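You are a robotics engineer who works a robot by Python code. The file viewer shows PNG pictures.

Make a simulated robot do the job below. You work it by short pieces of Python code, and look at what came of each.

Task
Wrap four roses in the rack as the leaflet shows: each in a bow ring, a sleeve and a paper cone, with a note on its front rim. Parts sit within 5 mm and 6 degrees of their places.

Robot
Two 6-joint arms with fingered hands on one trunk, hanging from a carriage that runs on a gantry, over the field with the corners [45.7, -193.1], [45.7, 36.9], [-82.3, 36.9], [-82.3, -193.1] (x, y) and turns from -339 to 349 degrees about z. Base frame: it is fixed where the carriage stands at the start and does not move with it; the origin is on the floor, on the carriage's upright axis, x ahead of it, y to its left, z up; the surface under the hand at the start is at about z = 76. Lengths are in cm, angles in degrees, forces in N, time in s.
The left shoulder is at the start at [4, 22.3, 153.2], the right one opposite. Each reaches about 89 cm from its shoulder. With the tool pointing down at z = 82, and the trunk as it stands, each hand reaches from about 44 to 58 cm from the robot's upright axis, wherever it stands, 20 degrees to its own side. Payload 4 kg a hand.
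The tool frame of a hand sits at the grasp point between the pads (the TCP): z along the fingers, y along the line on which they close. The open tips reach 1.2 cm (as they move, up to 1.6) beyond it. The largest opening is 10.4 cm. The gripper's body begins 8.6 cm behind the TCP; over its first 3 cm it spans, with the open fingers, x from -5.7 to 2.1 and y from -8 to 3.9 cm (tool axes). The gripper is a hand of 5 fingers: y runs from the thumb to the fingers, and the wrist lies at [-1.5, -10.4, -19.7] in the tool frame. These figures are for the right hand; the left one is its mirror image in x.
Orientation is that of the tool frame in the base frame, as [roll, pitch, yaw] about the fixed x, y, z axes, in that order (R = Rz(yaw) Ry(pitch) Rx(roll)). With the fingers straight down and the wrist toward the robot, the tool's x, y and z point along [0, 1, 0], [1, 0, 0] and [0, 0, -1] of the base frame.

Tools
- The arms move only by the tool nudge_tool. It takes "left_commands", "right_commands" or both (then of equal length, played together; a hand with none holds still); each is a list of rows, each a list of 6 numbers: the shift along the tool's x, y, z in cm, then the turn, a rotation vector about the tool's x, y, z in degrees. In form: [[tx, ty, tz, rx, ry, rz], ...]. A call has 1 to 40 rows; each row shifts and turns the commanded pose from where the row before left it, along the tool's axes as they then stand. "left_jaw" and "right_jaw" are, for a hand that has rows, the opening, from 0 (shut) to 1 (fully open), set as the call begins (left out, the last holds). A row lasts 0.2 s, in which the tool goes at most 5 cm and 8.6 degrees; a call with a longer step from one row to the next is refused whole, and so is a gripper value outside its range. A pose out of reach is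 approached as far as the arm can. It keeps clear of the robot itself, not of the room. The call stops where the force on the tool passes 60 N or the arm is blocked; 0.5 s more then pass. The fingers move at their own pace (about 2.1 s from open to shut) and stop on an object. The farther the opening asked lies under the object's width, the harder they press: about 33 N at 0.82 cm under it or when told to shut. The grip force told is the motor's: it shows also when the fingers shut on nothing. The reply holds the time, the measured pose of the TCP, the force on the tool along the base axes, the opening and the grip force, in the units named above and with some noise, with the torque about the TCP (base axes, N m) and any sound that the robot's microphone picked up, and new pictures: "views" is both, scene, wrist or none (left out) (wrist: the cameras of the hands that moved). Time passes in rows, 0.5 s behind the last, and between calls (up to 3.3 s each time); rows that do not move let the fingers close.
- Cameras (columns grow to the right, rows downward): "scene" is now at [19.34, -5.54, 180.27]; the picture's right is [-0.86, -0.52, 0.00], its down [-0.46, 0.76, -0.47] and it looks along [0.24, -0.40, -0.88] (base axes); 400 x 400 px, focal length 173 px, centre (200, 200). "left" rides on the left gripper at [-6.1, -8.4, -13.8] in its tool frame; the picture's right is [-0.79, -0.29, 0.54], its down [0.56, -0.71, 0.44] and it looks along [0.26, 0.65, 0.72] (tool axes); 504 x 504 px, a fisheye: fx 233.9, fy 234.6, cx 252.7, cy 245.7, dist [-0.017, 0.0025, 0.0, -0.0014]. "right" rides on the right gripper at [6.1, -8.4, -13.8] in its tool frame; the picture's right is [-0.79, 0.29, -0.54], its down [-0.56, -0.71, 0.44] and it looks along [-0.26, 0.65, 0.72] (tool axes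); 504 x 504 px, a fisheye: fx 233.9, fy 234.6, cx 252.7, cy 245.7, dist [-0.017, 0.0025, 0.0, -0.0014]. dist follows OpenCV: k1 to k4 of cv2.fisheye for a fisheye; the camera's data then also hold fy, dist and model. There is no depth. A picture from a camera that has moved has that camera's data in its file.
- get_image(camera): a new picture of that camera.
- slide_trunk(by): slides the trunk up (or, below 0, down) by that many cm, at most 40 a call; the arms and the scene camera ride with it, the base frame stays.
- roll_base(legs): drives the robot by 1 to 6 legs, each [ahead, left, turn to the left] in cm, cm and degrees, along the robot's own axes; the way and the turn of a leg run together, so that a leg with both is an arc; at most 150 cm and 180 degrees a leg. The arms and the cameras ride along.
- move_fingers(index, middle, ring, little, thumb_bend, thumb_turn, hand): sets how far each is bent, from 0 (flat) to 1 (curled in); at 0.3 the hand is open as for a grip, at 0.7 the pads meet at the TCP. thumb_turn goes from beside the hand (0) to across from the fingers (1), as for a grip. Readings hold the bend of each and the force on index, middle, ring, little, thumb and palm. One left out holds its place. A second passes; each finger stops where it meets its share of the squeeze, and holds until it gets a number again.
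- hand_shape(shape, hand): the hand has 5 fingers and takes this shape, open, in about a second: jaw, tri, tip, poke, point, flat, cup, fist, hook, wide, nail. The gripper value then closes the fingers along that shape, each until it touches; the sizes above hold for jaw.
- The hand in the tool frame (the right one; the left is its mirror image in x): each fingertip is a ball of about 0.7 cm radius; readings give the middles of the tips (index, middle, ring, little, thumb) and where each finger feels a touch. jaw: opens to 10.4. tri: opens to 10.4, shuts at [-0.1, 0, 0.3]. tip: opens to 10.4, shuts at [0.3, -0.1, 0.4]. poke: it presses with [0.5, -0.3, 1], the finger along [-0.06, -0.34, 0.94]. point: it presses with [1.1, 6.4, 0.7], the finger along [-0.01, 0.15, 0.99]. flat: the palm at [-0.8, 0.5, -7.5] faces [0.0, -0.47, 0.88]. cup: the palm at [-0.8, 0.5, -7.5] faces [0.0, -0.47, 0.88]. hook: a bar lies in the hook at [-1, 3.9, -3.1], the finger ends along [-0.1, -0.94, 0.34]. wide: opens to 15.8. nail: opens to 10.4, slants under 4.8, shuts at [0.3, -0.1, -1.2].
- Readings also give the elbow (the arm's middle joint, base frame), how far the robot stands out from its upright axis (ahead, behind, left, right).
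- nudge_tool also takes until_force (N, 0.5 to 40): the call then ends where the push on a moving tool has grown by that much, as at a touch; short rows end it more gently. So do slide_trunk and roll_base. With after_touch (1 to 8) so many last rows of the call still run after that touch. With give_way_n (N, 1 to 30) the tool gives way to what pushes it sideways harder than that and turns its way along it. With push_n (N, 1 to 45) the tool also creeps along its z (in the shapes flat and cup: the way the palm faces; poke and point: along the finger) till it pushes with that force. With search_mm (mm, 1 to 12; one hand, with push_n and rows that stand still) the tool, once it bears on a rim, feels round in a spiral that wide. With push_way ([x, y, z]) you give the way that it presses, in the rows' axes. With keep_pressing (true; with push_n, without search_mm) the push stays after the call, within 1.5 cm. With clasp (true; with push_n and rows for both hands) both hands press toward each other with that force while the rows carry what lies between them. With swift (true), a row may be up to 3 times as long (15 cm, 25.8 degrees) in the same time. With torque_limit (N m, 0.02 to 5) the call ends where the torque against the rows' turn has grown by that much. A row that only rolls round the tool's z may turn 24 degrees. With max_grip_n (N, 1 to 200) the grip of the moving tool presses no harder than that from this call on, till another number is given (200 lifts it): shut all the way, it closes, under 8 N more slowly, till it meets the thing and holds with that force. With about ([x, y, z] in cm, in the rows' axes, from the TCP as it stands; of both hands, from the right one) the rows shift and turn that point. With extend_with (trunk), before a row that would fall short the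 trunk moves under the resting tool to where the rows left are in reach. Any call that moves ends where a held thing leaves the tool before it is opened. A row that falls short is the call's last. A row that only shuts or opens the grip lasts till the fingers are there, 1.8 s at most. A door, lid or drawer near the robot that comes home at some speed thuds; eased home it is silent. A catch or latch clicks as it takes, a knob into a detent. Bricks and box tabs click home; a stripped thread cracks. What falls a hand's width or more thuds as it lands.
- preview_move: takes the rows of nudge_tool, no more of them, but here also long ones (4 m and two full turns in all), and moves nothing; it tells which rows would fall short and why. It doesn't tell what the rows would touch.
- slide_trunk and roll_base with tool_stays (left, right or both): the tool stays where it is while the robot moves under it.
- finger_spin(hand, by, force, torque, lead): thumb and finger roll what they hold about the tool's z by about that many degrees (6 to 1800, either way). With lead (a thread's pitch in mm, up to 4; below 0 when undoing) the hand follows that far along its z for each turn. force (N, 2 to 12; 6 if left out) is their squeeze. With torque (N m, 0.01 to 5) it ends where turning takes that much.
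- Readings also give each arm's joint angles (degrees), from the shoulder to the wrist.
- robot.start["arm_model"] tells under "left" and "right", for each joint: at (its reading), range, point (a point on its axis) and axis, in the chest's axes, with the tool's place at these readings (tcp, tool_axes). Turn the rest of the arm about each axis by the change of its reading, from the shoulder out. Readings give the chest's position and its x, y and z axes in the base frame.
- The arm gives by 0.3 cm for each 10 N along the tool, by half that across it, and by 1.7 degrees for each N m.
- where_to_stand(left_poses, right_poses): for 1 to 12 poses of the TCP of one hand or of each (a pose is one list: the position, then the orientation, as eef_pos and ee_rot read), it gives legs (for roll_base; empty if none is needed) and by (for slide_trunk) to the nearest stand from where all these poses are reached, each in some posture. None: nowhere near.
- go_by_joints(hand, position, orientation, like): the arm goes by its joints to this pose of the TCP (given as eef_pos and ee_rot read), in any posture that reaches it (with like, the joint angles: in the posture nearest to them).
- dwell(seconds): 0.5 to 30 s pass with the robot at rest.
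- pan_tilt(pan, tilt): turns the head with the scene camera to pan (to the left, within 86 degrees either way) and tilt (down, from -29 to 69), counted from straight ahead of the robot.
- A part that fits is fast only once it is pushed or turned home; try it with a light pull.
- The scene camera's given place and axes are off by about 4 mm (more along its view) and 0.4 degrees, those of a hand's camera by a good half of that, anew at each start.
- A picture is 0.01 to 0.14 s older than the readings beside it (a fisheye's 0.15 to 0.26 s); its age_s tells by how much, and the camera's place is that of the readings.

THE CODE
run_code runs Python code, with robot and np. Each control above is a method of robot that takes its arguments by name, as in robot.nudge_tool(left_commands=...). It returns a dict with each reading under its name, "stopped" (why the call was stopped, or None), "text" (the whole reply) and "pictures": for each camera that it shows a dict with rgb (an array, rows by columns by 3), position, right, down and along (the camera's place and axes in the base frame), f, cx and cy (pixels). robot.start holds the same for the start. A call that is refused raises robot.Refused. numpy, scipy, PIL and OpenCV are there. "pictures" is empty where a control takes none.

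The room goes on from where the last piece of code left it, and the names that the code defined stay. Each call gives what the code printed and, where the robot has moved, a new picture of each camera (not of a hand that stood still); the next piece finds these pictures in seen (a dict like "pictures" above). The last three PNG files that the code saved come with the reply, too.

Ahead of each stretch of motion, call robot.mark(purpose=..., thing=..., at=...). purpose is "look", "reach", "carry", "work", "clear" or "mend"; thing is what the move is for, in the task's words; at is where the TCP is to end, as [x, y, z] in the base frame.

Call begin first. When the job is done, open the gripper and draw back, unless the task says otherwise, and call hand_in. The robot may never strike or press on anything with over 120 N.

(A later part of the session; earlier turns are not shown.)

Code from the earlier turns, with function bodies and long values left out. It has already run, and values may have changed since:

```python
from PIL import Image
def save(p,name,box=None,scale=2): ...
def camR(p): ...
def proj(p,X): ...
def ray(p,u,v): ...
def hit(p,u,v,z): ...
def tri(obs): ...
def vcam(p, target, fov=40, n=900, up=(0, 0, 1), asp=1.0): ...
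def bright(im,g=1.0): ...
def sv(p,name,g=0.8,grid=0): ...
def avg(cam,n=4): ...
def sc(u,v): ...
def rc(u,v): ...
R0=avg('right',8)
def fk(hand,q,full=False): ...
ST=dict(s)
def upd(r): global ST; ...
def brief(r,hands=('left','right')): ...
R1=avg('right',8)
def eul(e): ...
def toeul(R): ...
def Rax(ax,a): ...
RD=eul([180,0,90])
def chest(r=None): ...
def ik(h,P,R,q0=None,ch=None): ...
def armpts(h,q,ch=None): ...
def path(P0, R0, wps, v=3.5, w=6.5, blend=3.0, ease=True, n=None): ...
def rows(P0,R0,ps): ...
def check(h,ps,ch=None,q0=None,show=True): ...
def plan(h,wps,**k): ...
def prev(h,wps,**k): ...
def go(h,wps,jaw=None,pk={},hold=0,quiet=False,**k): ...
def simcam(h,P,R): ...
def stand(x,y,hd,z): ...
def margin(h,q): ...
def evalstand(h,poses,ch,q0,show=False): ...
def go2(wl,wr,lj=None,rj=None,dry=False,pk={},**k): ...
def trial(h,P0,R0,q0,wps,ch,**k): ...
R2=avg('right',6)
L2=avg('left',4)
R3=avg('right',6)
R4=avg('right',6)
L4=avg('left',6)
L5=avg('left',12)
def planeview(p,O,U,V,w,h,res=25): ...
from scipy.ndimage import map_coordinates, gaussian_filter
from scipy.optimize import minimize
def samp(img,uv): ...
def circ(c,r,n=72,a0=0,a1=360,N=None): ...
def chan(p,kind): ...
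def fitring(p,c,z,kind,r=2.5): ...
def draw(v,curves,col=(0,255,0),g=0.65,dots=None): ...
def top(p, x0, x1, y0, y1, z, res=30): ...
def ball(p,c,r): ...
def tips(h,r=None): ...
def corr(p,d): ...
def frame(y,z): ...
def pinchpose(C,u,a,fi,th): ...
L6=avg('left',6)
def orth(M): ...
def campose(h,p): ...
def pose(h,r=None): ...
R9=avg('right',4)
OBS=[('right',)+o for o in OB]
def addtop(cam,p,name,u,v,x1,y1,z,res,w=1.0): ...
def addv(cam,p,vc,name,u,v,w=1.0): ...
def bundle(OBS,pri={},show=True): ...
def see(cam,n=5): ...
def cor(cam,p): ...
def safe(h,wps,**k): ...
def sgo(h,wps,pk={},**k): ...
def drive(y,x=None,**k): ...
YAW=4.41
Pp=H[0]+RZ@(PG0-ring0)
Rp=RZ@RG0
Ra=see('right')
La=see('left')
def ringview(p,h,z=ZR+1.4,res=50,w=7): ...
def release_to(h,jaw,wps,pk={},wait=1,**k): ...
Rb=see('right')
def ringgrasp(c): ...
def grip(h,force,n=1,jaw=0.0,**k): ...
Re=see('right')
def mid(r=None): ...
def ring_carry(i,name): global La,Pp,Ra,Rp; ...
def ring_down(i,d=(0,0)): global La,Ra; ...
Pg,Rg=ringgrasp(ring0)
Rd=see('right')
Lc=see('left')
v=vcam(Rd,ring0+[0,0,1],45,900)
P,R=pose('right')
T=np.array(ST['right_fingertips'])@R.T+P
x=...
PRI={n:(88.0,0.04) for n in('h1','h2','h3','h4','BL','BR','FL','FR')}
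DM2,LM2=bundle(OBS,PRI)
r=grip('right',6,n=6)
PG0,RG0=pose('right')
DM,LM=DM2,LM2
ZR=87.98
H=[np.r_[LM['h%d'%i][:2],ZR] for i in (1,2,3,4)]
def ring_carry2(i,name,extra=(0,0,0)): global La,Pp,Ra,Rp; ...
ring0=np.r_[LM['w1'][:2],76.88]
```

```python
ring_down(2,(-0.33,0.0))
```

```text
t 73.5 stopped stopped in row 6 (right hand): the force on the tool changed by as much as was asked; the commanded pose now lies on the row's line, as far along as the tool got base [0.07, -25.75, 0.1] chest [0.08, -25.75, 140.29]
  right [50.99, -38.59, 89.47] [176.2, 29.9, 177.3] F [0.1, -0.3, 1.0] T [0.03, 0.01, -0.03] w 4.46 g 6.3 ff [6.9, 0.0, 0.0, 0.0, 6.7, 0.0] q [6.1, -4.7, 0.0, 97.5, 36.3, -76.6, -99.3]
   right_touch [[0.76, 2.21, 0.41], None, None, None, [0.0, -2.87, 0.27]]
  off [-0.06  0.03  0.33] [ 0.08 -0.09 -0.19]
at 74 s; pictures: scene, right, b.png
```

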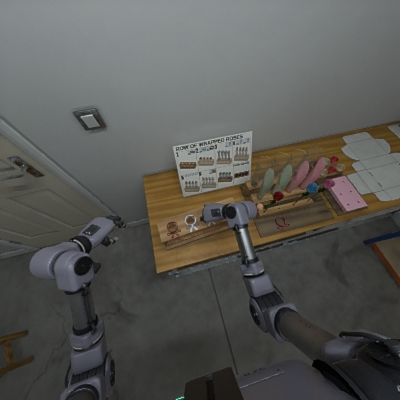

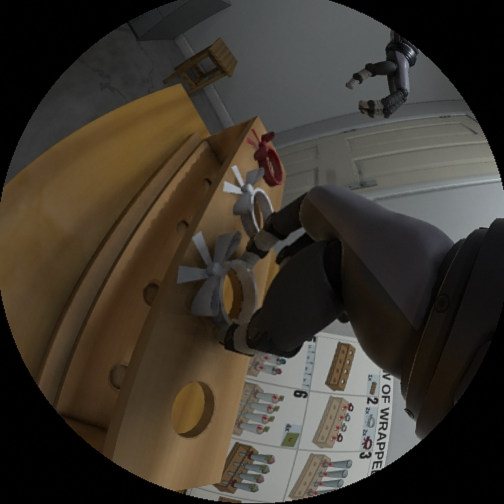

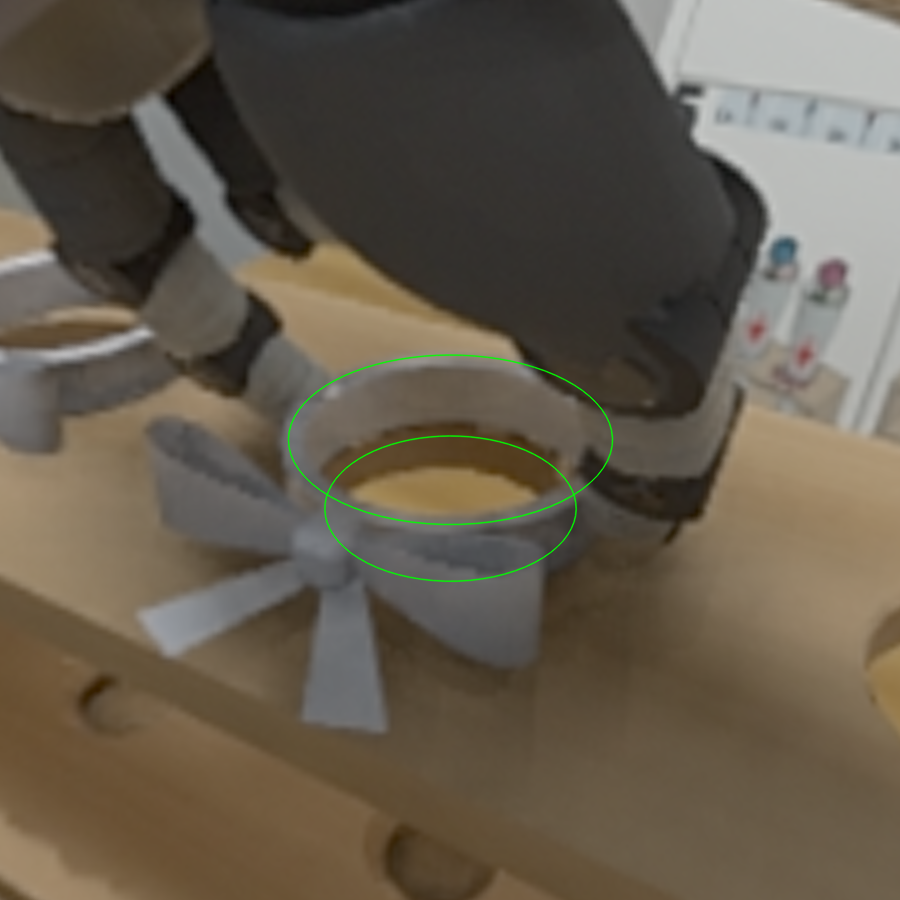

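```python
ring0=np.array([41.2,-77.42,76.88]);Pg,Rg=ringgrasp(ring0)
P,R=pose('right')
robot.mark(purpose='clear',thing='white bow ring',at=[39,-62,93])
r=release_to('right',0.66,[(P+[0,0,3],R,1.2),(P+[-6,-6,5],R,4),([39,-62,93],Rg)],wait=2)
robot.mark(purpose='reach',thing='red bow ring',at=Pg.round(1).tolist())
r=drive(-34.5)
r=sgo('right',[([38.8,-76.5,87],Rg,4),(Pg+[-0.5,0,4.5],Rg,1.5),(Pg+[0,0,1.8],Rg)])
Rd=see('right');Lc=see('left')
x=fitring(Rd,ring0[:2],78.17,'r',2.4);print(x)
Image.fromarray(np.hstack([ringview(Lc,H[1],z=ZR+1.25),ringview(Lc,H[2],z=ZR+1.25)])).save('a.png')
v=vcam(Rd,ring0+[0,0,1],45,900);P,R=pose('right');T=np.array(ST['right_fingertips'])@R.T+P;print(T[[0,4]])
Image.fromarray(draw(v,[circ(ring0+[0,0,1.28],2.6)]+[ball(v,T[i],.7) for i in(0,4)])).save('b.png')
```

```text
right 11 rows; err 0.0 qmin [-23.  -5.   0. 100.  36. -82. -98.] qmax [  6.  53.   0. 118.  85. -45. -86.] maxstep 8.2 end [-23.  53.   0. 114.  85. -45. -93.]
t 77.7 stopped None base [0.07, -25.75, 0.1] chest [0.08, -25.74, 140.29]
  right [39.04, -61.98, 93.0] [176.2, 29.4, 172.6] F [0.3, -1.0, -0.2] T [-0.02, 0.02, 0.01] w 6.9 g 0.1 ff [0.1, 0.1, 0.0, 0.0, 0.1, 0.0] q [-22.3, 52.7, 0.0, 113.7, 84.0, -45.8, -92.1]
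drive [-0.21, -34.54, -0.3] None 79.2
right 7 rows; err 0.0 qmin [ -22.   37.    0.   74.   86.  -59. -125.] qmax [ -3.  52.   0. 112.  94. -46. -95.] maxstep 8.7 end [  -3.   37.    0.   74.   90.  -59. -125.]
t 81.0 stopped None base [-0.21, -34.58, -0.3] chest [0.08, -34.32, 140.12]
  right [41.52, -77.46, 80.05] [176.0, 29.6, 172.8] F [0.1, 0.1, 0.3] T [-0.01, -0.02, -0.01] w 6.9 g 0.1 ff [0.0, 0.1, 0.0, 0.1, 0.0, 0.0] q [-2.6, 37.2, 0.0, 73.4, 90.1, -59.9, -125.7]
  off [ 0.13 -0.15 -0.21] [-0.19  0.19  0.17]
[ 41.43 -77.3    2.61]
[[ 41.36 -73.45  79.53]
 [ 41.22 -81.68  79.56]]
at 81 s; pictures: scene, right, left, a.png, b.png
```

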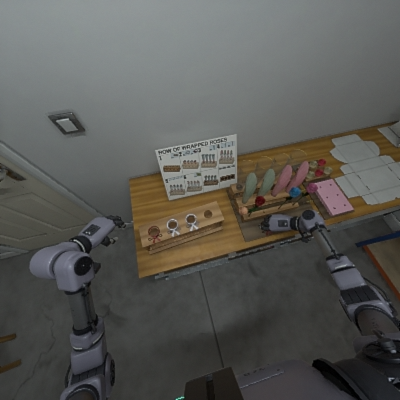

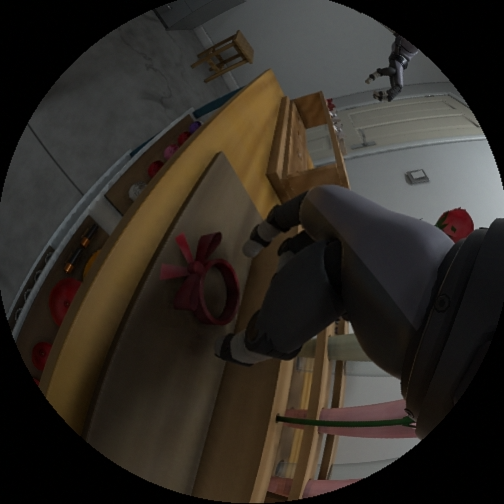

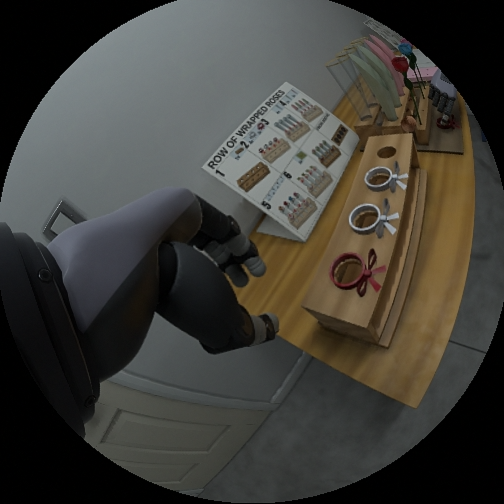

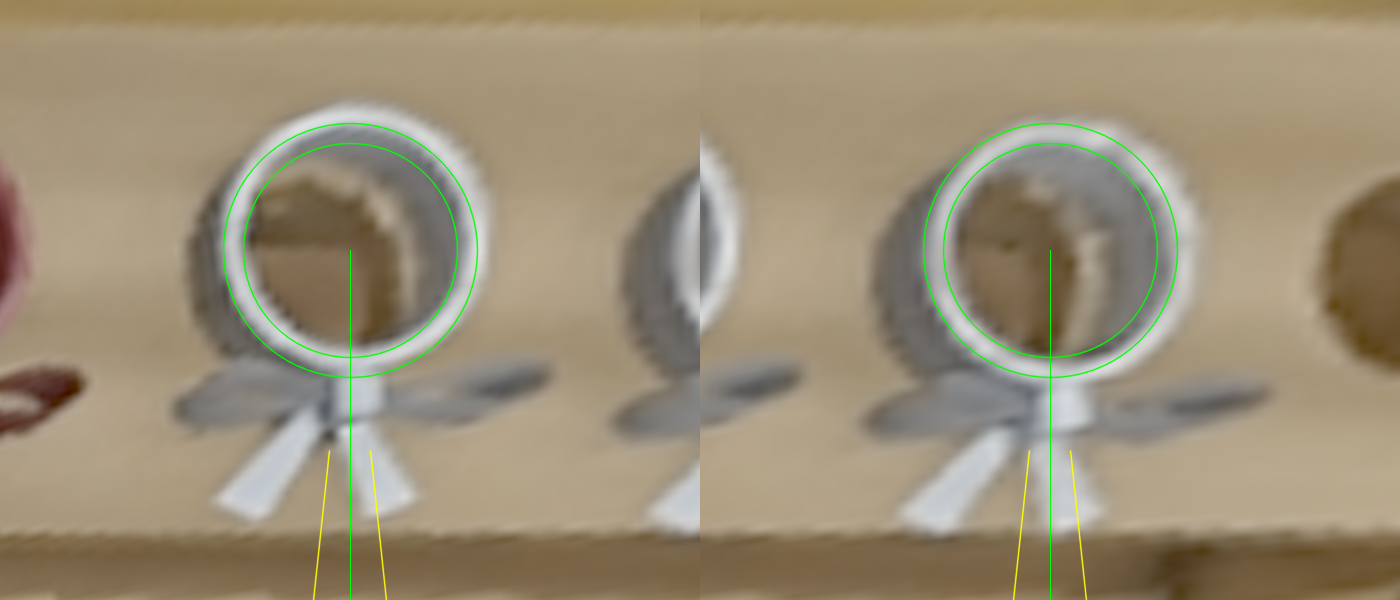

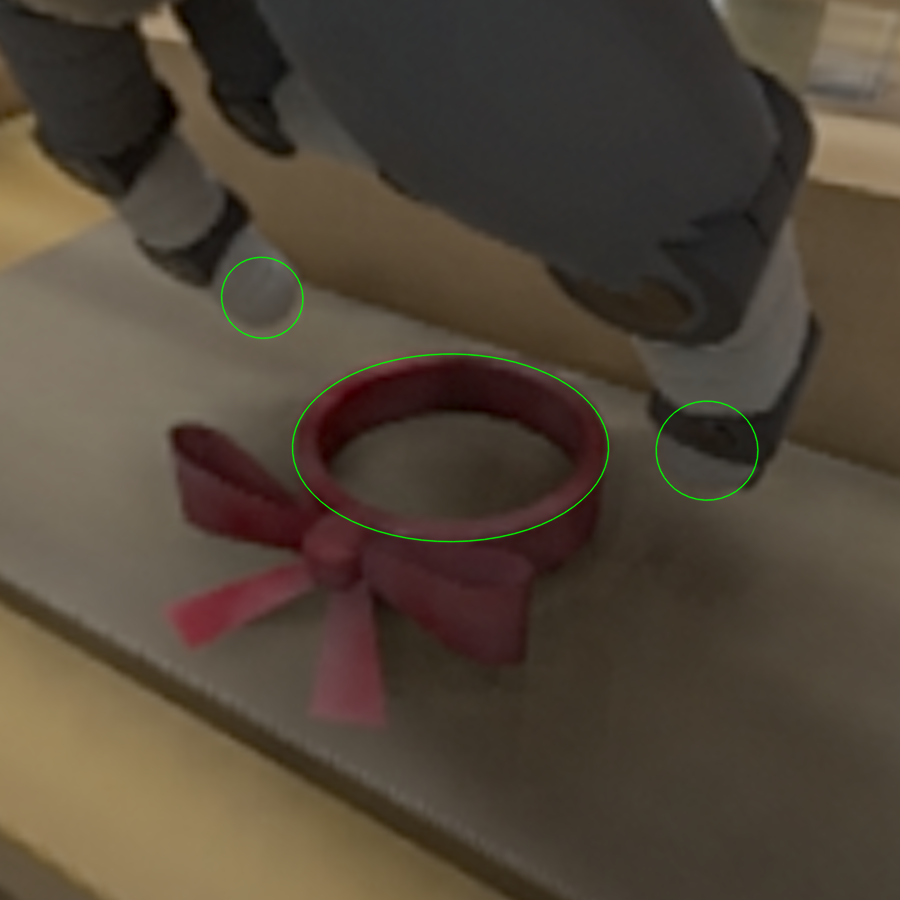

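```python
r=go('right',[(Pg,Rg)],pk=dict(v=0.8))
r=grip('right',6,n=6)
print(r['right_fingertips'])
PG0,RG0=pose('right')
assert r['right_width']>4 and min(r['right_finger forces'][0],r['right_finger forces'][4])>4
ring_carry2(3,'red bow ring',extra=np.array([-0.05,0,0]))
```

```text
t 82.2 stopped None base [-0.21, -34.58, -0.3] chest [0.07, -34.32, 140.12]
  right [41.18, -77.2, 78.44] [175.6, 30.2, 172.5] F [-0.4, -0.2, -0.3] T [-0.04, 0.0, -0.05] w 6.9 g 0.0 ff [0.1, 0.0, 0.1, 0.0, 0.0, 0.0] q [-1.2, 35.5, 0.0, 69.2, 90.8, -60.0, -129.9]
  off [-0.17 -0.18  0.22] [ 0.18 -0.39  0.02]
t 84.7 stopped None base [-0.21, -34.58, -0.3] chest [0.08, -34.32, 140.12]
  right [41.2, -77.2, 78.46] [175.6, 30.2, 172.5] F [-0.1, -0.5, 0.3] T [-0.03, 0.02, -0.01] w 4.58 g 5.7 ff [5.7, 0.1, 0.1, 0.0, 5.5, 0.0] q [-1.2, 35.5, 0.0, 69.2, 90.8, -60.0, -129.8]
   left_mean force [0.08, 0.16, 0.13]
   right_mean force [0.16, 0.02, 0.1]
   right_touch [[0.72, 2.16, 0.4], None, None, None, [0.05, -2.95, 0.24]]
[[0.81, 2.62, 0.35], [-1.07, -0.37, -5.83], [-2.63, -0.58, -6.58], [-4.15, -0.92, -6.94], [-0.09, -3.52, 0.25]]
off [-0.12 -0.47  1.36]
right 15 rows; err 0.0 qmin [ -19.   -4.    0.   74.   38.  -82. -127.] qmax [  7.  46.   0. 122.  92. -50. -85.] maxstep 10.3 end [  7.  -4.   0. 100.  38. -79. -97.]
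t 88.1 stopped None base [-0.21, -34.58, -0.3] chest [0.07, -34.31, 140.12]
  right [51.65, -47.53, 91.25] [175.3, 29.9, 176.8] F [-0.6, -0.3, -0.2] T [-0.01, -0.01, 0.03] w 4.57 g 6.3 ff [5.4, 0.1, 0.1, 0.0, 5.4, 0.0] q [7.3, -3.9, 0.0, 99.0, 37.4, -78.4, -97.3]
   right_touch [[0.74, 2.12, 0.42], None, None, None, [0.02, -2.85, 0.32]]
  off [-0.09  0.09 -0.21] [ 0.17  0.17 -0.29]
mid [ 0.36 -0.45  0.3 ] [ 0.45 -0.4   0.33]
[ 51.73 -47.87  89.87]
at 88 s; pictures: scene, right, a.png
```

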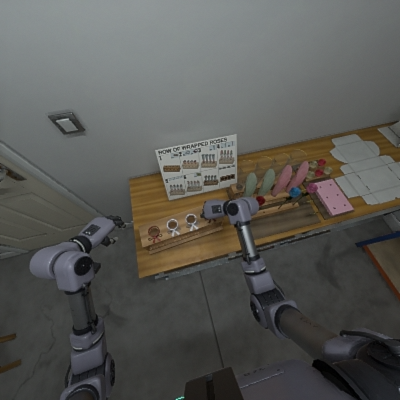

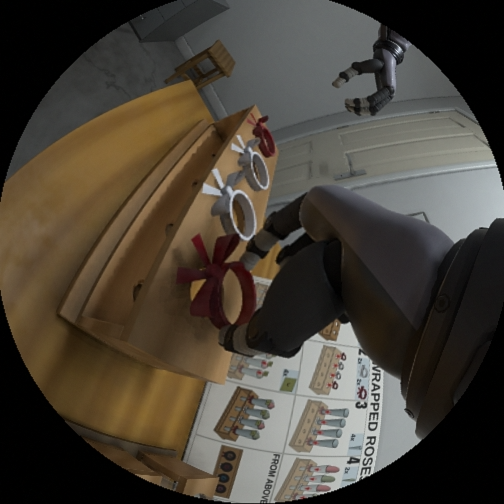

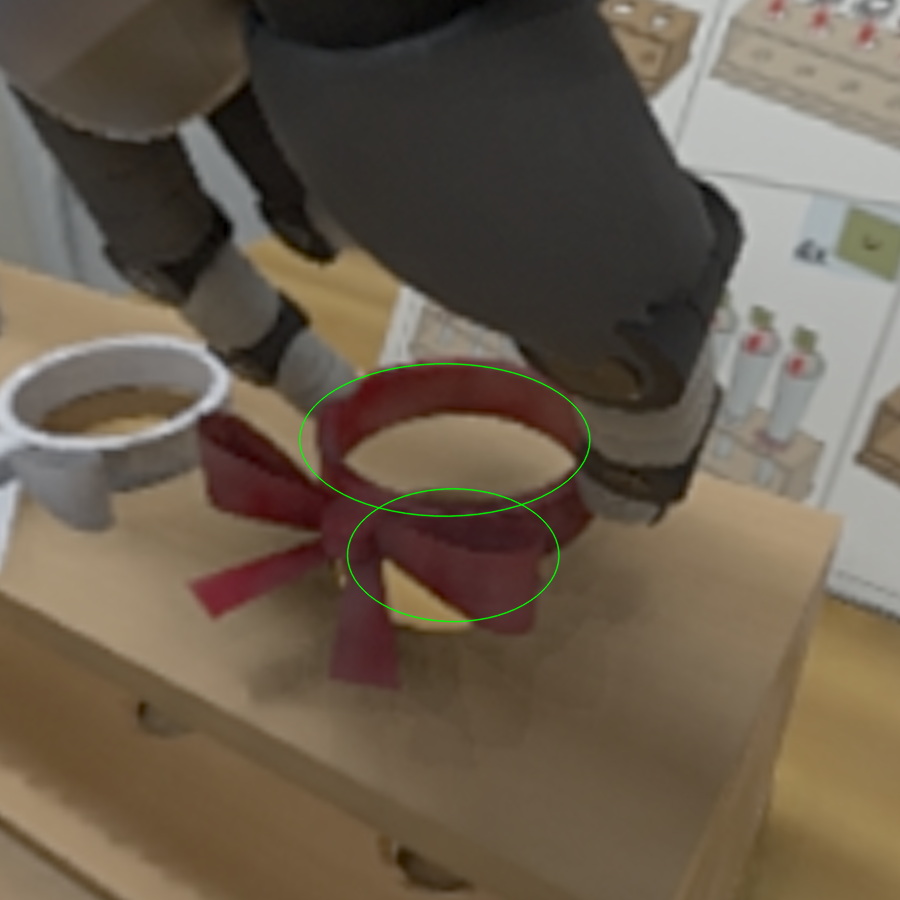

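```python
P,R=pose('right');print(P,ST['right_eef_pos'])
c,C=chest();T,Rt=fk('right',ST['right_joint angles']);print('fk',C@T+c)
print(robot.preview_move(right_commands=[[0]*6])['text'],ST['right_fingertips'])
print((np.array(ST['right_fingertips'])@R.T+P)[[0,4]])
Pp=P+[-0.1,0.33,-1.75];Rp=Rax('z',0.4)@R
ring_down(3)
```

```text
[ 51.59 -47.73  91.3 ] [51.65, -47.53, 91.25]
fk [ 51.69 -47.63  91.15]
every row is in reach
right fingertips at the last pose, as now bent (base frame): [[51.3, -44.9, 90.7], [49.7, -48.1, 96.9], [50.8, -48.5, 98.3], [51.9, -48.8, 99.5], [51.9, -50.9, 90.8]] [[0.81, 2.62, 0.35], [-0.98, -0.18, -5.9], [-2.69, -0.5, -6.64], [-4.2, -0.73, -7.07], [0.08, -3.42, 0.31]]
[[ 51.1  -45.06  90.78]
 [ 51.62 -51.12  90.75]]
t 89.9 stopped stopped in row 6 (right hand): the force on the tool changed by as much as was asked; the commanded pose now lies on the row's line, as far along as the tool got base [-0.21, -34.58, -0.3] chest [0.08, -34.32, 140.12]
  right [51.74, -47.3, 89.45] [175.5, 29.9, 177.5] F [-0.5, 0.2, 1.4] T [-0.01, -0.04, -0.02] w 4.57 g 5.3 ff [5.5, 0.1, 0.0, 0.1, 5.6, 0.0] q [7.4, -4.1, 0.0, 95.9, 37.8, -76.3, -99.6]
   right_touch [[0.62, 2.01, 0.4], None, None, None, [-0.06, -2.82, 0.26]]
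  off [0.24 0.11 0.37] [-0.01  0.02 -0.01]
at 90 s; pictures: scene, right, b.png
```

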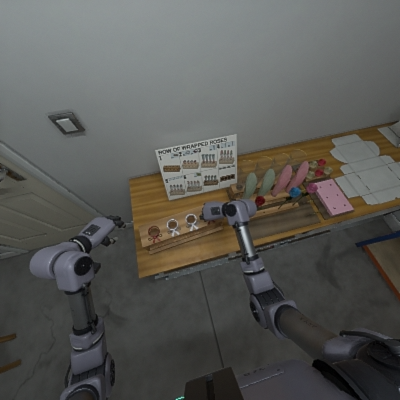

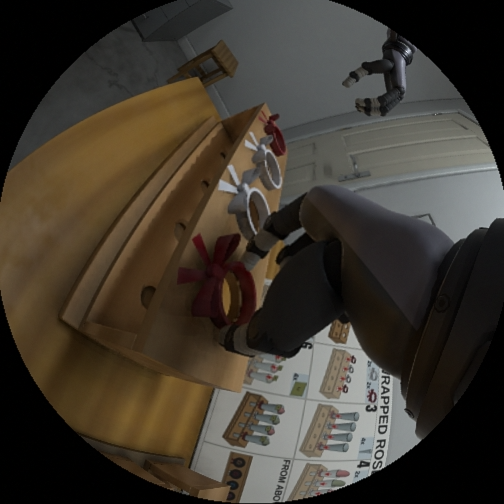

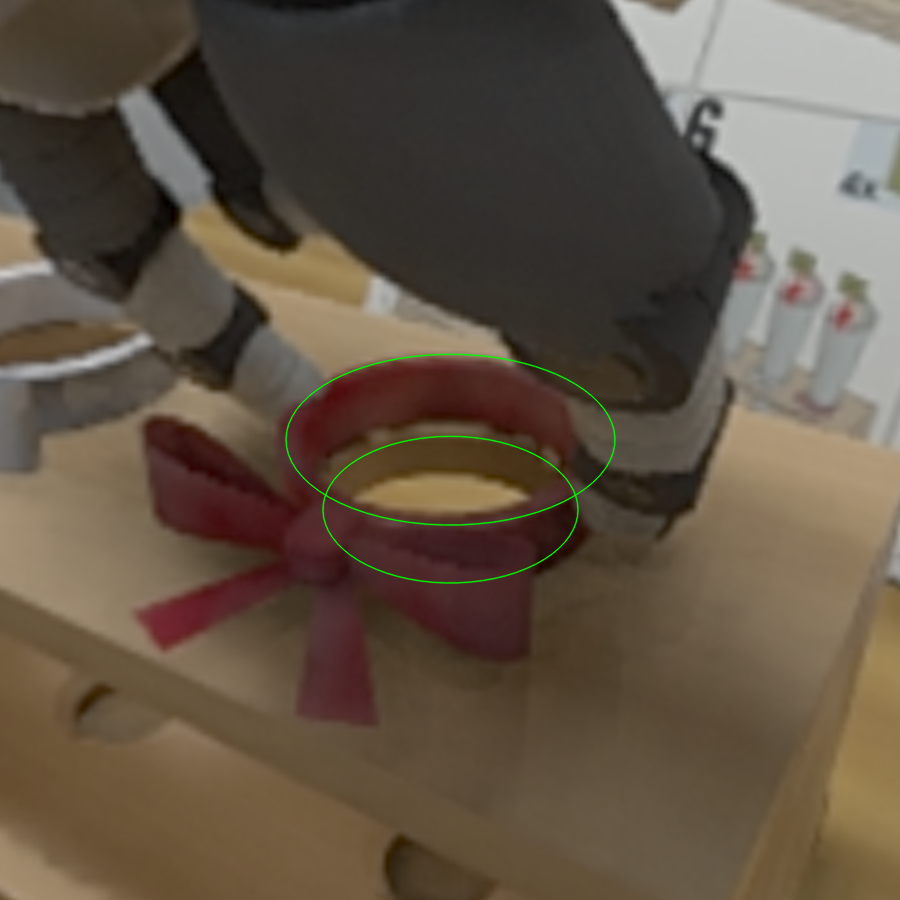

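```python
def pose(h,r=None):
    P,R=campose(h,robot.get_image(camera=h)['pictures'][h]);P2=np.array(ST[h+'_eef_pos']);R2_=eul(ST[h+'_ee_rot'])
    if np.linalg.norm(P-P2)>0.8: return P,R
    return (P+P2)/2,orth(R+R2_)
V={n:cor(c,p) for n,c,p in (('R1','right',R1),('R2','right',R2),('R3','right',R3),('L6','left',L6),('R9','right',R9),('R4','right',R4),('R0','right',R0))}
def goldmap(p):
    im=np.asarray(p['rgb'],float);g=(im[...,0]+im[...,1])/2-im[...,2];return gaussian_filter(g,0.6)-gaussian_filter(g,2.5)
def fitrim(ps,c,r=3.3,arcs=None,free_r=True,span=0.6):
    Is=[goldmap(p) for p in ps]
    def f(x): return -sum(np.clip(samp(I,proj(p,circ(x[:3],x[3],120))),-3,12).mean() for I,p in zip(Is,ps))
    g=np.arange(-span,span+.01,.2)
    b=min((f(np.r_[c[0]+a,c[1]+b_,c[2]+d,r]),a,b_,d) for a in g for b_ in g for d in g)
    x0=np.r_[np.array(c)+b[1:],r]
    o=minimize(f,x0,method='Nelder-Mead',options=dict(initial_simplex=x0+np.r_[np.zeros((1,4)),0.1*np.eye(4)]));return o.x,o.fun
SL=[]
for y in (-69.3,-77.8,-86.2,-94.6):
    x,f=fitrim([V['R1'],V['R2'],V['L6']],[62.5,y,104.2]);print(x,f);SL.append(x)
v=vcam(V['L6'],[56,-74,91],52,1100);Image.fromarray(draw(v,[circ(x[:3],x[3]) for x in SL],g=0.75)).save('a.png')
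v=vcam(V['R1'],[60,-82,101],55,1100,asp=0.6);Image.fromarray(draw(v,[circ(x[:3],x[3]) for x in SL],g=0.75)).save('b.png')
v=vcam(V['R9'],[56,-88,93],60,1100);sv(v,'c.png',0.7,100)
```

```text
[ 63.41 -69.43 103.84   3.52] -12.239707847828397
[ 63.18 -77.97 103.88   3.5 ] -12.57553452835334
[ 62.99 -86.38 103.91   3.55] -13.31860671086697
[ 62.88 -94.8  103.89   3.54] -14.584196313123835
at 90 s; pictures: a.png, b.png, c.png
```

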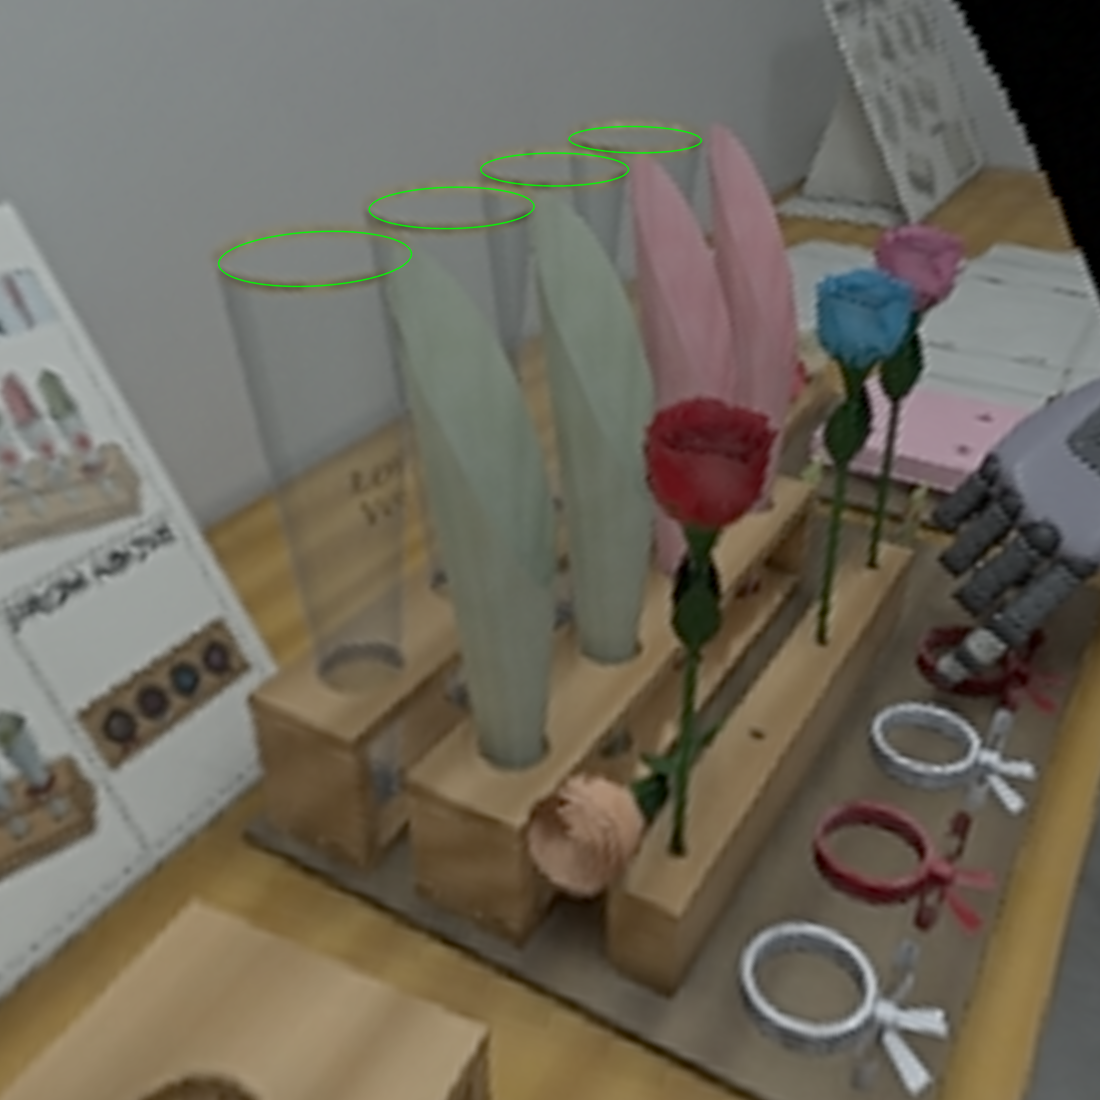

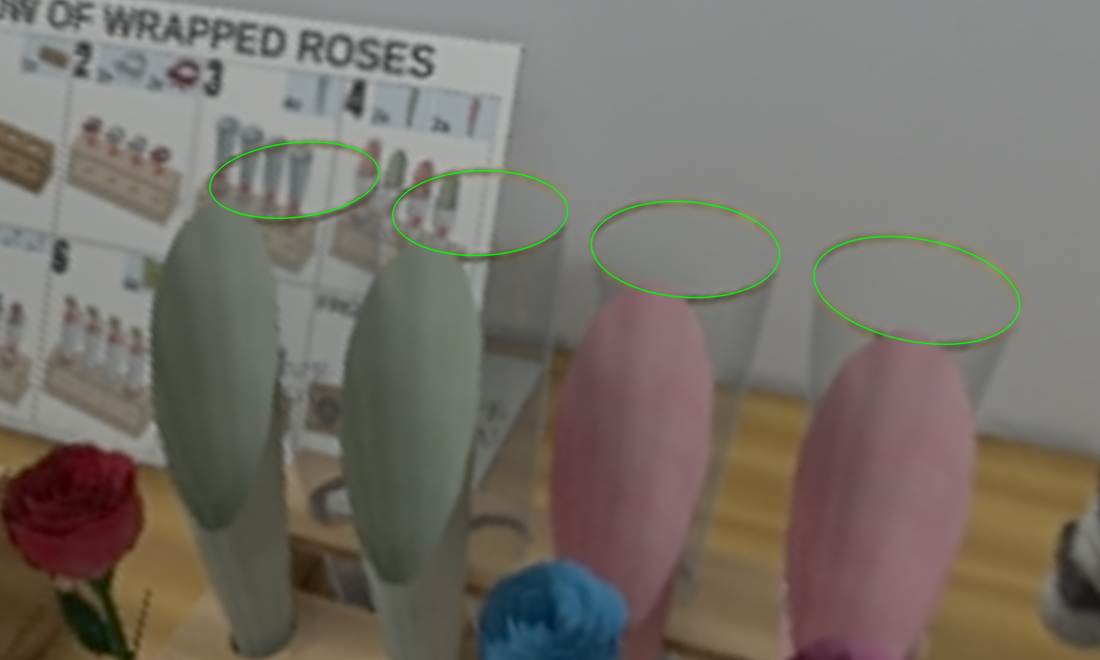

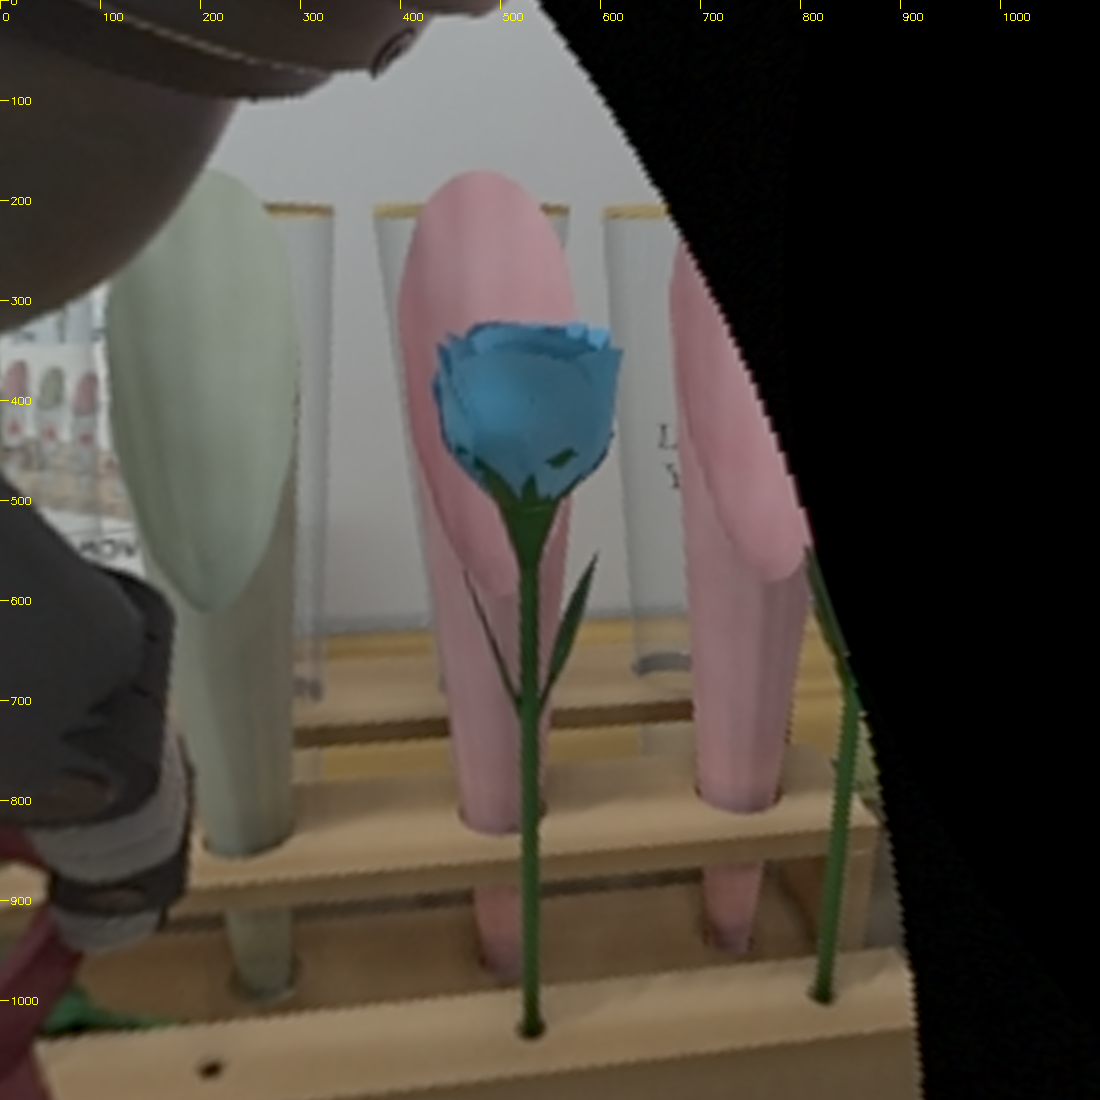

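```python
pb=cor('right',Rb['raw'])
v=vcam(pb,H[2]-[0,0,8.5],30,1000,asp=0.7);im=draw(v,[circ([H[2][0],H[2][1],z],1.2) for z in (79.5,)]+[circ([H[3][0],H[3][1],z],1.2) for z in (79.5,)],g=0.6);sv(im,'a.png',1,100)
p4=cor('left',L4);v=vcam(p4,H[3]-[0,0,8.5],14,600);i1=draw(v,[circ([H[3][0],H[3][1],79.5],1.2)])
p2=cor('left',L2);v=vcam(p2,H[1]-[0,0,8.5],11,600);i2=draw(v,[circ([H[1][0],H[1][1],79.5],1.2)])
Image.fromarray(np.hstack([i1,i2])).save('b.png')
pl=cor('left',L5);v=vcam(V['L6'],[62,-69,81],16,600);i1=draw(v,[circ([63.3,-69.4,78],0.9),circ([63.3,-69.4,85.5],1.7)],g=0.55)
pe=cor('right',Re['raw']);v=vcam(pe,[60,-92,80],25,600);i2=draw(v,[circ([62.9,-94.8,78],0.9)],g=0.55)
Image.fromarray(np.hstack([i1,i2])).save('c.png')
```

```text
at 90 s; pictures: a.png, b.png, c.png
```

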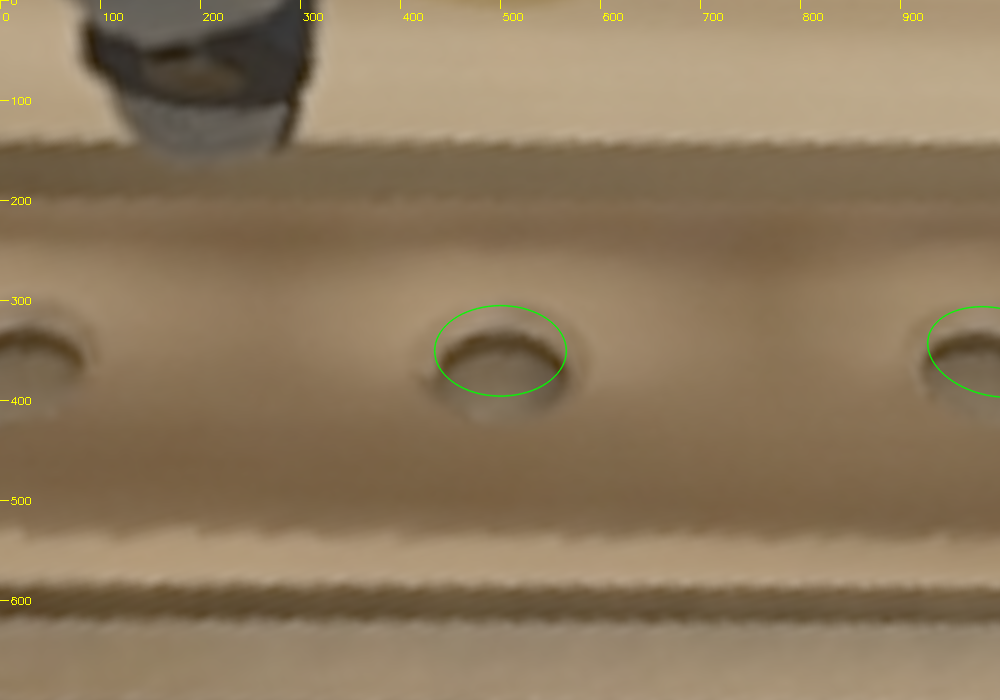

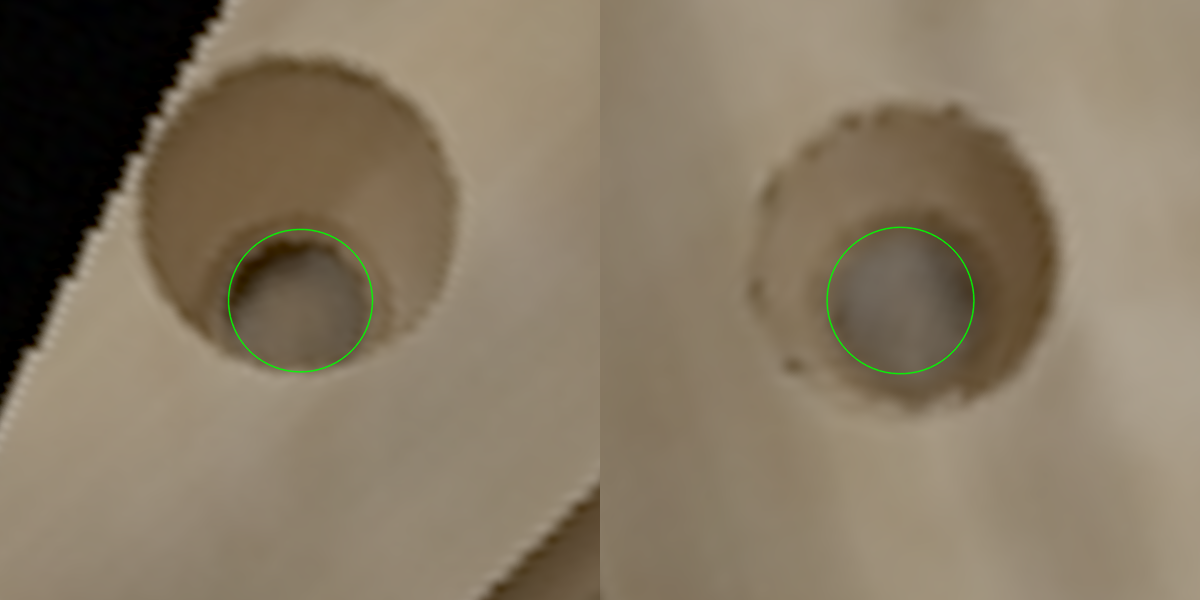

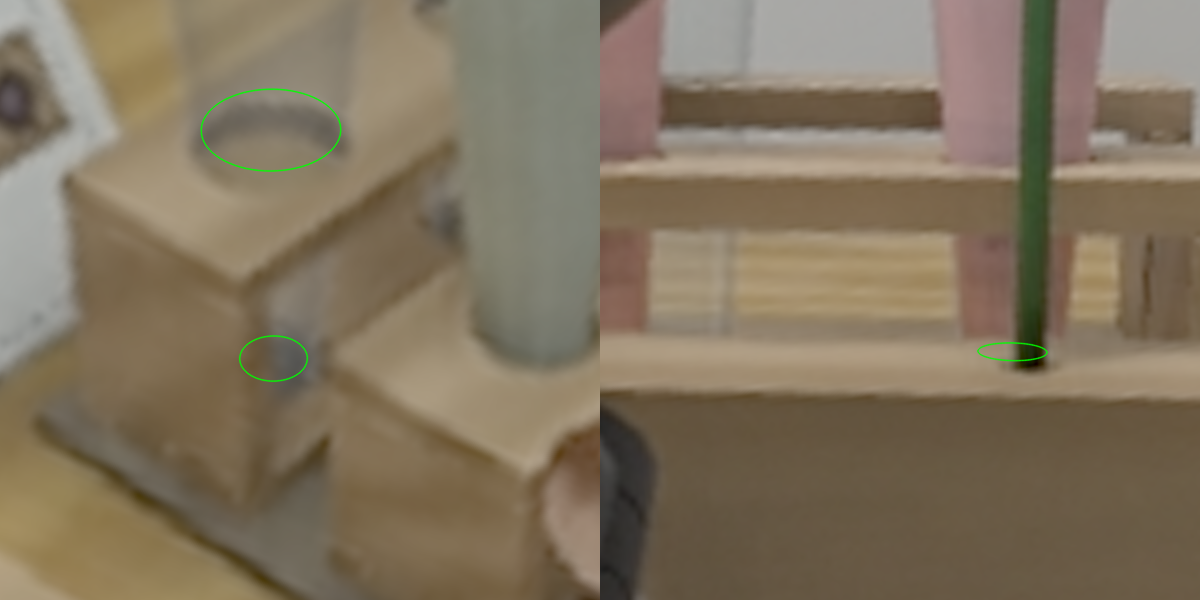

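```python
def sleeveposes(k,yaw,Rx=np.eye(3)):
    R=Rax('z',yaw)@Rx@RD;R2=Rax('z',5)@R;s_=SL[k]
    return [([s_[0],s_[1],103],R),([s_[0],s_[1],118],R),([60,(s_[1]+H[k][1])/2,119],R),([H[k][0],H[k][1],118],R2),([H[k][0],H[k][1],104],R2)]
res=[]
for yaw in (35,):
 for x in (4,10,15):
  for y in (-10,-14,-18,-22):
    for hd in (0,15):
      for z in (140,148,155):
        m,Q=evalstand('right',sleeveposes(0,yaw),stand(x,y,hd,z),[10,30,0,80,60,-80,-40]);res.append((min(m,Q[:,1].min()+10),yaw,x,y,hd,z))
res.sort(reverse=True);print(np.array(res[:12]))
evalstand('right',sleeveposes(0,res[0][1]),stand(*res[0][2:]),[10,30,0,80,60,-80,-40],True);
```

```text
[[  2.04  35.     4.   -10.    15.   148.  ]
 [ -4.05  35.     4.   -14.    15.   155.  ]
 [ -6.37  35.     4.   -14.    15.   148.  ]
 [-13.    35.     4.   -18.    15.   155.  ]
 [-21.58  35.     4.   -10.     0.   148.  ]
 [-21.91  35.    10.   -10.     0.   155.  ]
 [-22.26  35.     4.   -10.    15.   155.  ]
 [-27.84  35.     4.   -10.    15.   140.  ]
 [-31.08  35.     4.   -22.    15.   155.  ]
 [-32.45  35.    10.   -10.     0.   148.  ]
 [-32.74  35.    15.   -10.     0.   155.  ]
 [-35.3   35.     4.   -14.     0.   155.  ]]
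[ 63.4 -69.4 103. ] [ 39.  54.   0.  22.  77. -69. -80.] 0.49 elbow [ 35. -54. 134.]
[ 63.4 -69.4 118. ] [ 16.  73.   0.  59.  96. -72. -53.] 0.0 elbow [ 28. -61. 139.]
[ 60.  -45.1 119. ] [-15.  88.   0. 113.  80. -41.   4.] 1.78 elbow [ 25. -63. 146.]
[ 49.6 -20.9 118. ] [   8.   -1.    0.  139.   15. -112.  -15.] 0.0 elbow [ 21. -28. 114.]
[ 49.6 -20.9 104. ] [ -7.  -1.   0. 125.  14. -84. -23.] 0.0 elbow [ 12. -30. 113.]
at 90 s; pictures: none, as the robot has not moved
```

```python
Rs=Rax('z',40)@RD
for z in (152,156):
    print('z',z)
    evalstand('right',[([63.4,-69.4,108],Rs),([63.4,-69.4,103],Rs),([63.4,-69.4,118],Rs),([61,-60,118],Rs),([50,-60,118],Rax('z',5)@Rs),([50,-60,104],Rax('z',5)@Rs)],stand(0,-42.5,0,z),[10,30,0,80,60,-80,-40],True)
    for yr,yaw in ((7,-50),(9,-50),(9,-42)):
        Ro=Rax('z',yaw)@Rax('y',-20)@RD
        evalstand('left',[([36.5,-42.5+yr,92],Ro)],stand(0,-42.5,0,z),ST['left_joint angles'],True)
        c=simcam('left',[36.5,-42.5+yr,92],Ro);print('   ',c['position'],proj(c,[[50,-60,79],[50,-60,89],[50,-60,105],[50,-60,118],[63,-69,104]]).round().tolist())
```

```text
z 152
[ 63.4 -69.4 108. ] [ 34.   8.   0.  71.  32. -77. -42.] 0.0 elbow [ 25. -70. 125.]
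[ 63.4 -69.4 103. ] [ 34.   8.   0.  62.  33. -69. -47.] 0.0 elbow [ 25. -69. 125.]
[ 63.4 -69.4 118. ] [ 38.   9.   0.  83.  32. -91. -35.] 0.0 elbow [ 27. -70. 127.]
[ 61 -60 118] [ 33.  -4.   0.  91.  19. -94. -32.] 0.0 elbow [ 25. -62. 125.]
[ 50 -60 118] [  18.   -5.    0.  116.   21. -106.  -34.] 0.0 elbow [ 18. -62. 120.]
[ 50 -60 104] [ 10.  -4.   0. 100.  22. -83. -43.] 0.0 elbow [ 13. -63. 119.]
[ 36.5 -35.5  92. ] [-16. -10.   0. 100.  45. -54. -73.] 0.0 elbow [ -3. -26. 119.]
    [ 23.74 -29.79 102.09] [[304.0, 219.0], [275.0, 180.0], [217.0, 109.0], [169.0, 58.0], [210.0, 127.0]]
[ 36.5 -33.5  92. ] [-16.  -6.   0. 100.  48. -54. -72.] 0.0 elbow [ -3. -24. 118.]
    [ 23.74 -27.79 102.09] [[307.0, 213.0], [279.0, 174.0], [224.0, 105.0], [177.0, 55.0], [214.0, 123.0]]
[ 36.5 -33.5  92. ] [-19.  -9.   0. 102.  43. -48. -68.] 0.0 elbow [ -4. -26. 119.]
    [ 23.07 -29.62 102.09] [[325.0, 204.0], [298.0, 163.0], [242.0, 90.0], [194.0, 39.0], [235.0, 107.0]]
z 156
[ 63.4 -69.4 108. ] [ 34.   8.   0.  64.  32. -71. -46.] 0.0 elbow [ 25. -69. 129.]
[ 63.4 -69.4 103. ] [ 35.   7.   0.  52.  34. -63. -52.] 0.0 elbow [ 26. -69. 130.]
[ 63.4 -69.4 118. ] [ 35.   9.   0.  79.  32. -85. -38.] 0.0 elbow [ 26. -70. 130.]
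[ 61 -60 118] [ 31.  -4.   0.  87.  19. -88. -34.] 0.0 elbow [ 24. -62. 128.]
[ 50 -60 118] [ 15.  -5.   0. 112.  21. -99. -36.] 0.0 elbow [ 16. -62. 124.]
[ 50 -60 104] [  9.  -3.   0.  94.  23. -76. -45.] 0.0 elbow [ 12. -63. 123.]
[ 36.5 -35.5  92. ] [-14.  -8.   0.  90.  50. -49. -79.] 0.0 elbow [ -1. -25. 122.]
    [ 23.74 -29.79 102.09] [[304.0, 219.0], [275.0, 180.0], [217.0, 109.0], [169.0, 58.0], [210.0, 127.0]]
[ 36.5 -33.5  92. ] [-14.  -5.   0.  91.  53. -50. -78.] 0.0 elbow [ -1. -23. 122.]
    [ 23.74 -27.79 102.09] [[307.0, 213.0], [279.0, 174.0], [224.0, 105.0], [177.0, 55.0], [214.0, 123.0]]
[ 36.5 -33.5  92. ] [-16.  -7.   0.  92.  49. -43. -74.] 0.0 elbow [ -3. -25. 122.]
    [ 23.07 -29.62 102.09] [[325.0, 204.0], [298.0, 163.0], [242.0, 90.0], [194.0, 39.0], [235.0, 107.0]]
at 90 s; pictures: none, as the robot has not moved
```

```python
P,R=pose('right')
robot.mark(purpose='clear',thing='red bow ring',at=[50,-53,99])
r=release_to('right',0.66,[(P+[0,0,3],R,1.2),([50,-53,99],Rs)],wait=2)
Rf=see('right');Lf=see('left')
robot.mark(purpose='reach',thing='sleeve',at=[63.4,-69.4,103])
r=upd(robot.hand_shape(shape='tri',hand='right'));print(r['right_fingertips'])
r=upd(robot.slide_trunk(by=14));brief(r)
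r=drive(-42.5)
Rg_=see('right');Lg=see('left')
Image.fromarray(np.vstack([np.hstack([ringview(Rf,H[2],z=ZR+1.25),ringview(Rf,H[3],z=ZR+1.25)]),np.hstack([ringview(Lg,H[0],z=ZR+1.25),ringview(Lg,H[3],z=ZR+1.25)])])).save('a.png')
Ro=Rax('z',-42)@Rax('y',-20)@RD
by=ST['robot x, y, heading'][1]
wl=[([39,by+15,103],Rax('z',-40)@Rax('y',-16)@RD,6),([36.5,by+10,92],Ro)]
wr=[([60,-67,113],Rs,4),([SL[0][0],SL[0][1],108],Rs)]
go2(wl,wr,dry=True)
```

```text
right 12 rows; err 0.0 qmin [  7.  -5.   0.  98.  20. -92. -98.] qmax [ 12.  -3.   0. 110.  37. -78. -34.] maxstep 6.9 end [ 12.  -3.   0. 110.  20. -92. -34.]
t 94.0 stopped None base [-0.21, -34.58, -0.3] chest [0.08, -34.32, 140.12]
  right [50.06, -52.97, 99.05] [-179.8, 0.2, 130.0] F [0.6, 0.2, -0.3] T [-0.01, -0.02, 0.0] w 6.88 g 0.1 ff [0.1, 0.0, 0.0, 0.0, 0.0, 0.0] q [11.8, -3.7, 0.0, 110.0, 19.2, -92.3, -34.5]
[[1.16, 5.46, 0.43], [-0.95, 5.39, 0.31], [-2.6, -0.67, -5.57], [-4.18, -0.98, -6.19], [-0.11, -5.87, 0.12]]
t 97.4 stopped None base [-0.21, -34.58, -0.3] chest [0.12, -34.32, 154.21]
  left [47.06, -10.94, 117.77] [170.0, -0.1, 54.8] F [-0.5, -1.1, -0.3] T [0.0, 0.03, 0.04] w 3.23 g 0.0 ff [0.0, 0.0, 0.0, 0.0, 0.1, 0.1] q [1.7, 14.4, 0.0, 125.7, 35.9, -82.2, -20.0]
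  right [50.05, -52.91, 112.91] [-179.8, 0.1, 130.3] F [0.8, 0.6, 0.6] T [0.0, -0.01, 0.02] w 9.76 g 0.1 ff [0.1, 0.0, 0.1, 0.0, 0.1, 0.0] q [11.8, -3.8, 0.0, 110.1, 19.1, -92.3, -34.6]
drive [0.26, -42.13, -0.1] None 98.9
left 11 rows; err 0.0 qmin [-19.  -6.   0.  97.  32. -81. -71.] qmax [ -0.  13.   0. 126.  48. -45. -22.] maxstep 6.2 end [-18.  -6.   0.  97.  48. -45. -71.]
right 11 rows; err 0.0 qmin [ 13.  -3.   0.  68.  20. -92. -44.] qmax [ 33.   8.   0. 109.  32. -74. -34.] maxstep 5.7 end [ 33.   8.   0.  68.  32. -74. -44.]
every row is in reach
left fingertips at the last pose, as now bent (base frame): [[37.5, -34.1, 92.4], [38.8, -32.8, 92.5], [39.9, -31.4, 92.8], [41.0, -29.7, 94.0], [34.9, -30.7, 91.0]]
right fingertips at the last pose, as now bent (base frame): [[67.1, -64.7, 107.6], [68.5, -66.3, 107.5], [64.5, -71.7, 113.5], [65.3, -73.2, 114.1], [58.7, -73.2, 107.8]]
at 105 s; pictures: scene, right, left, a.png
```

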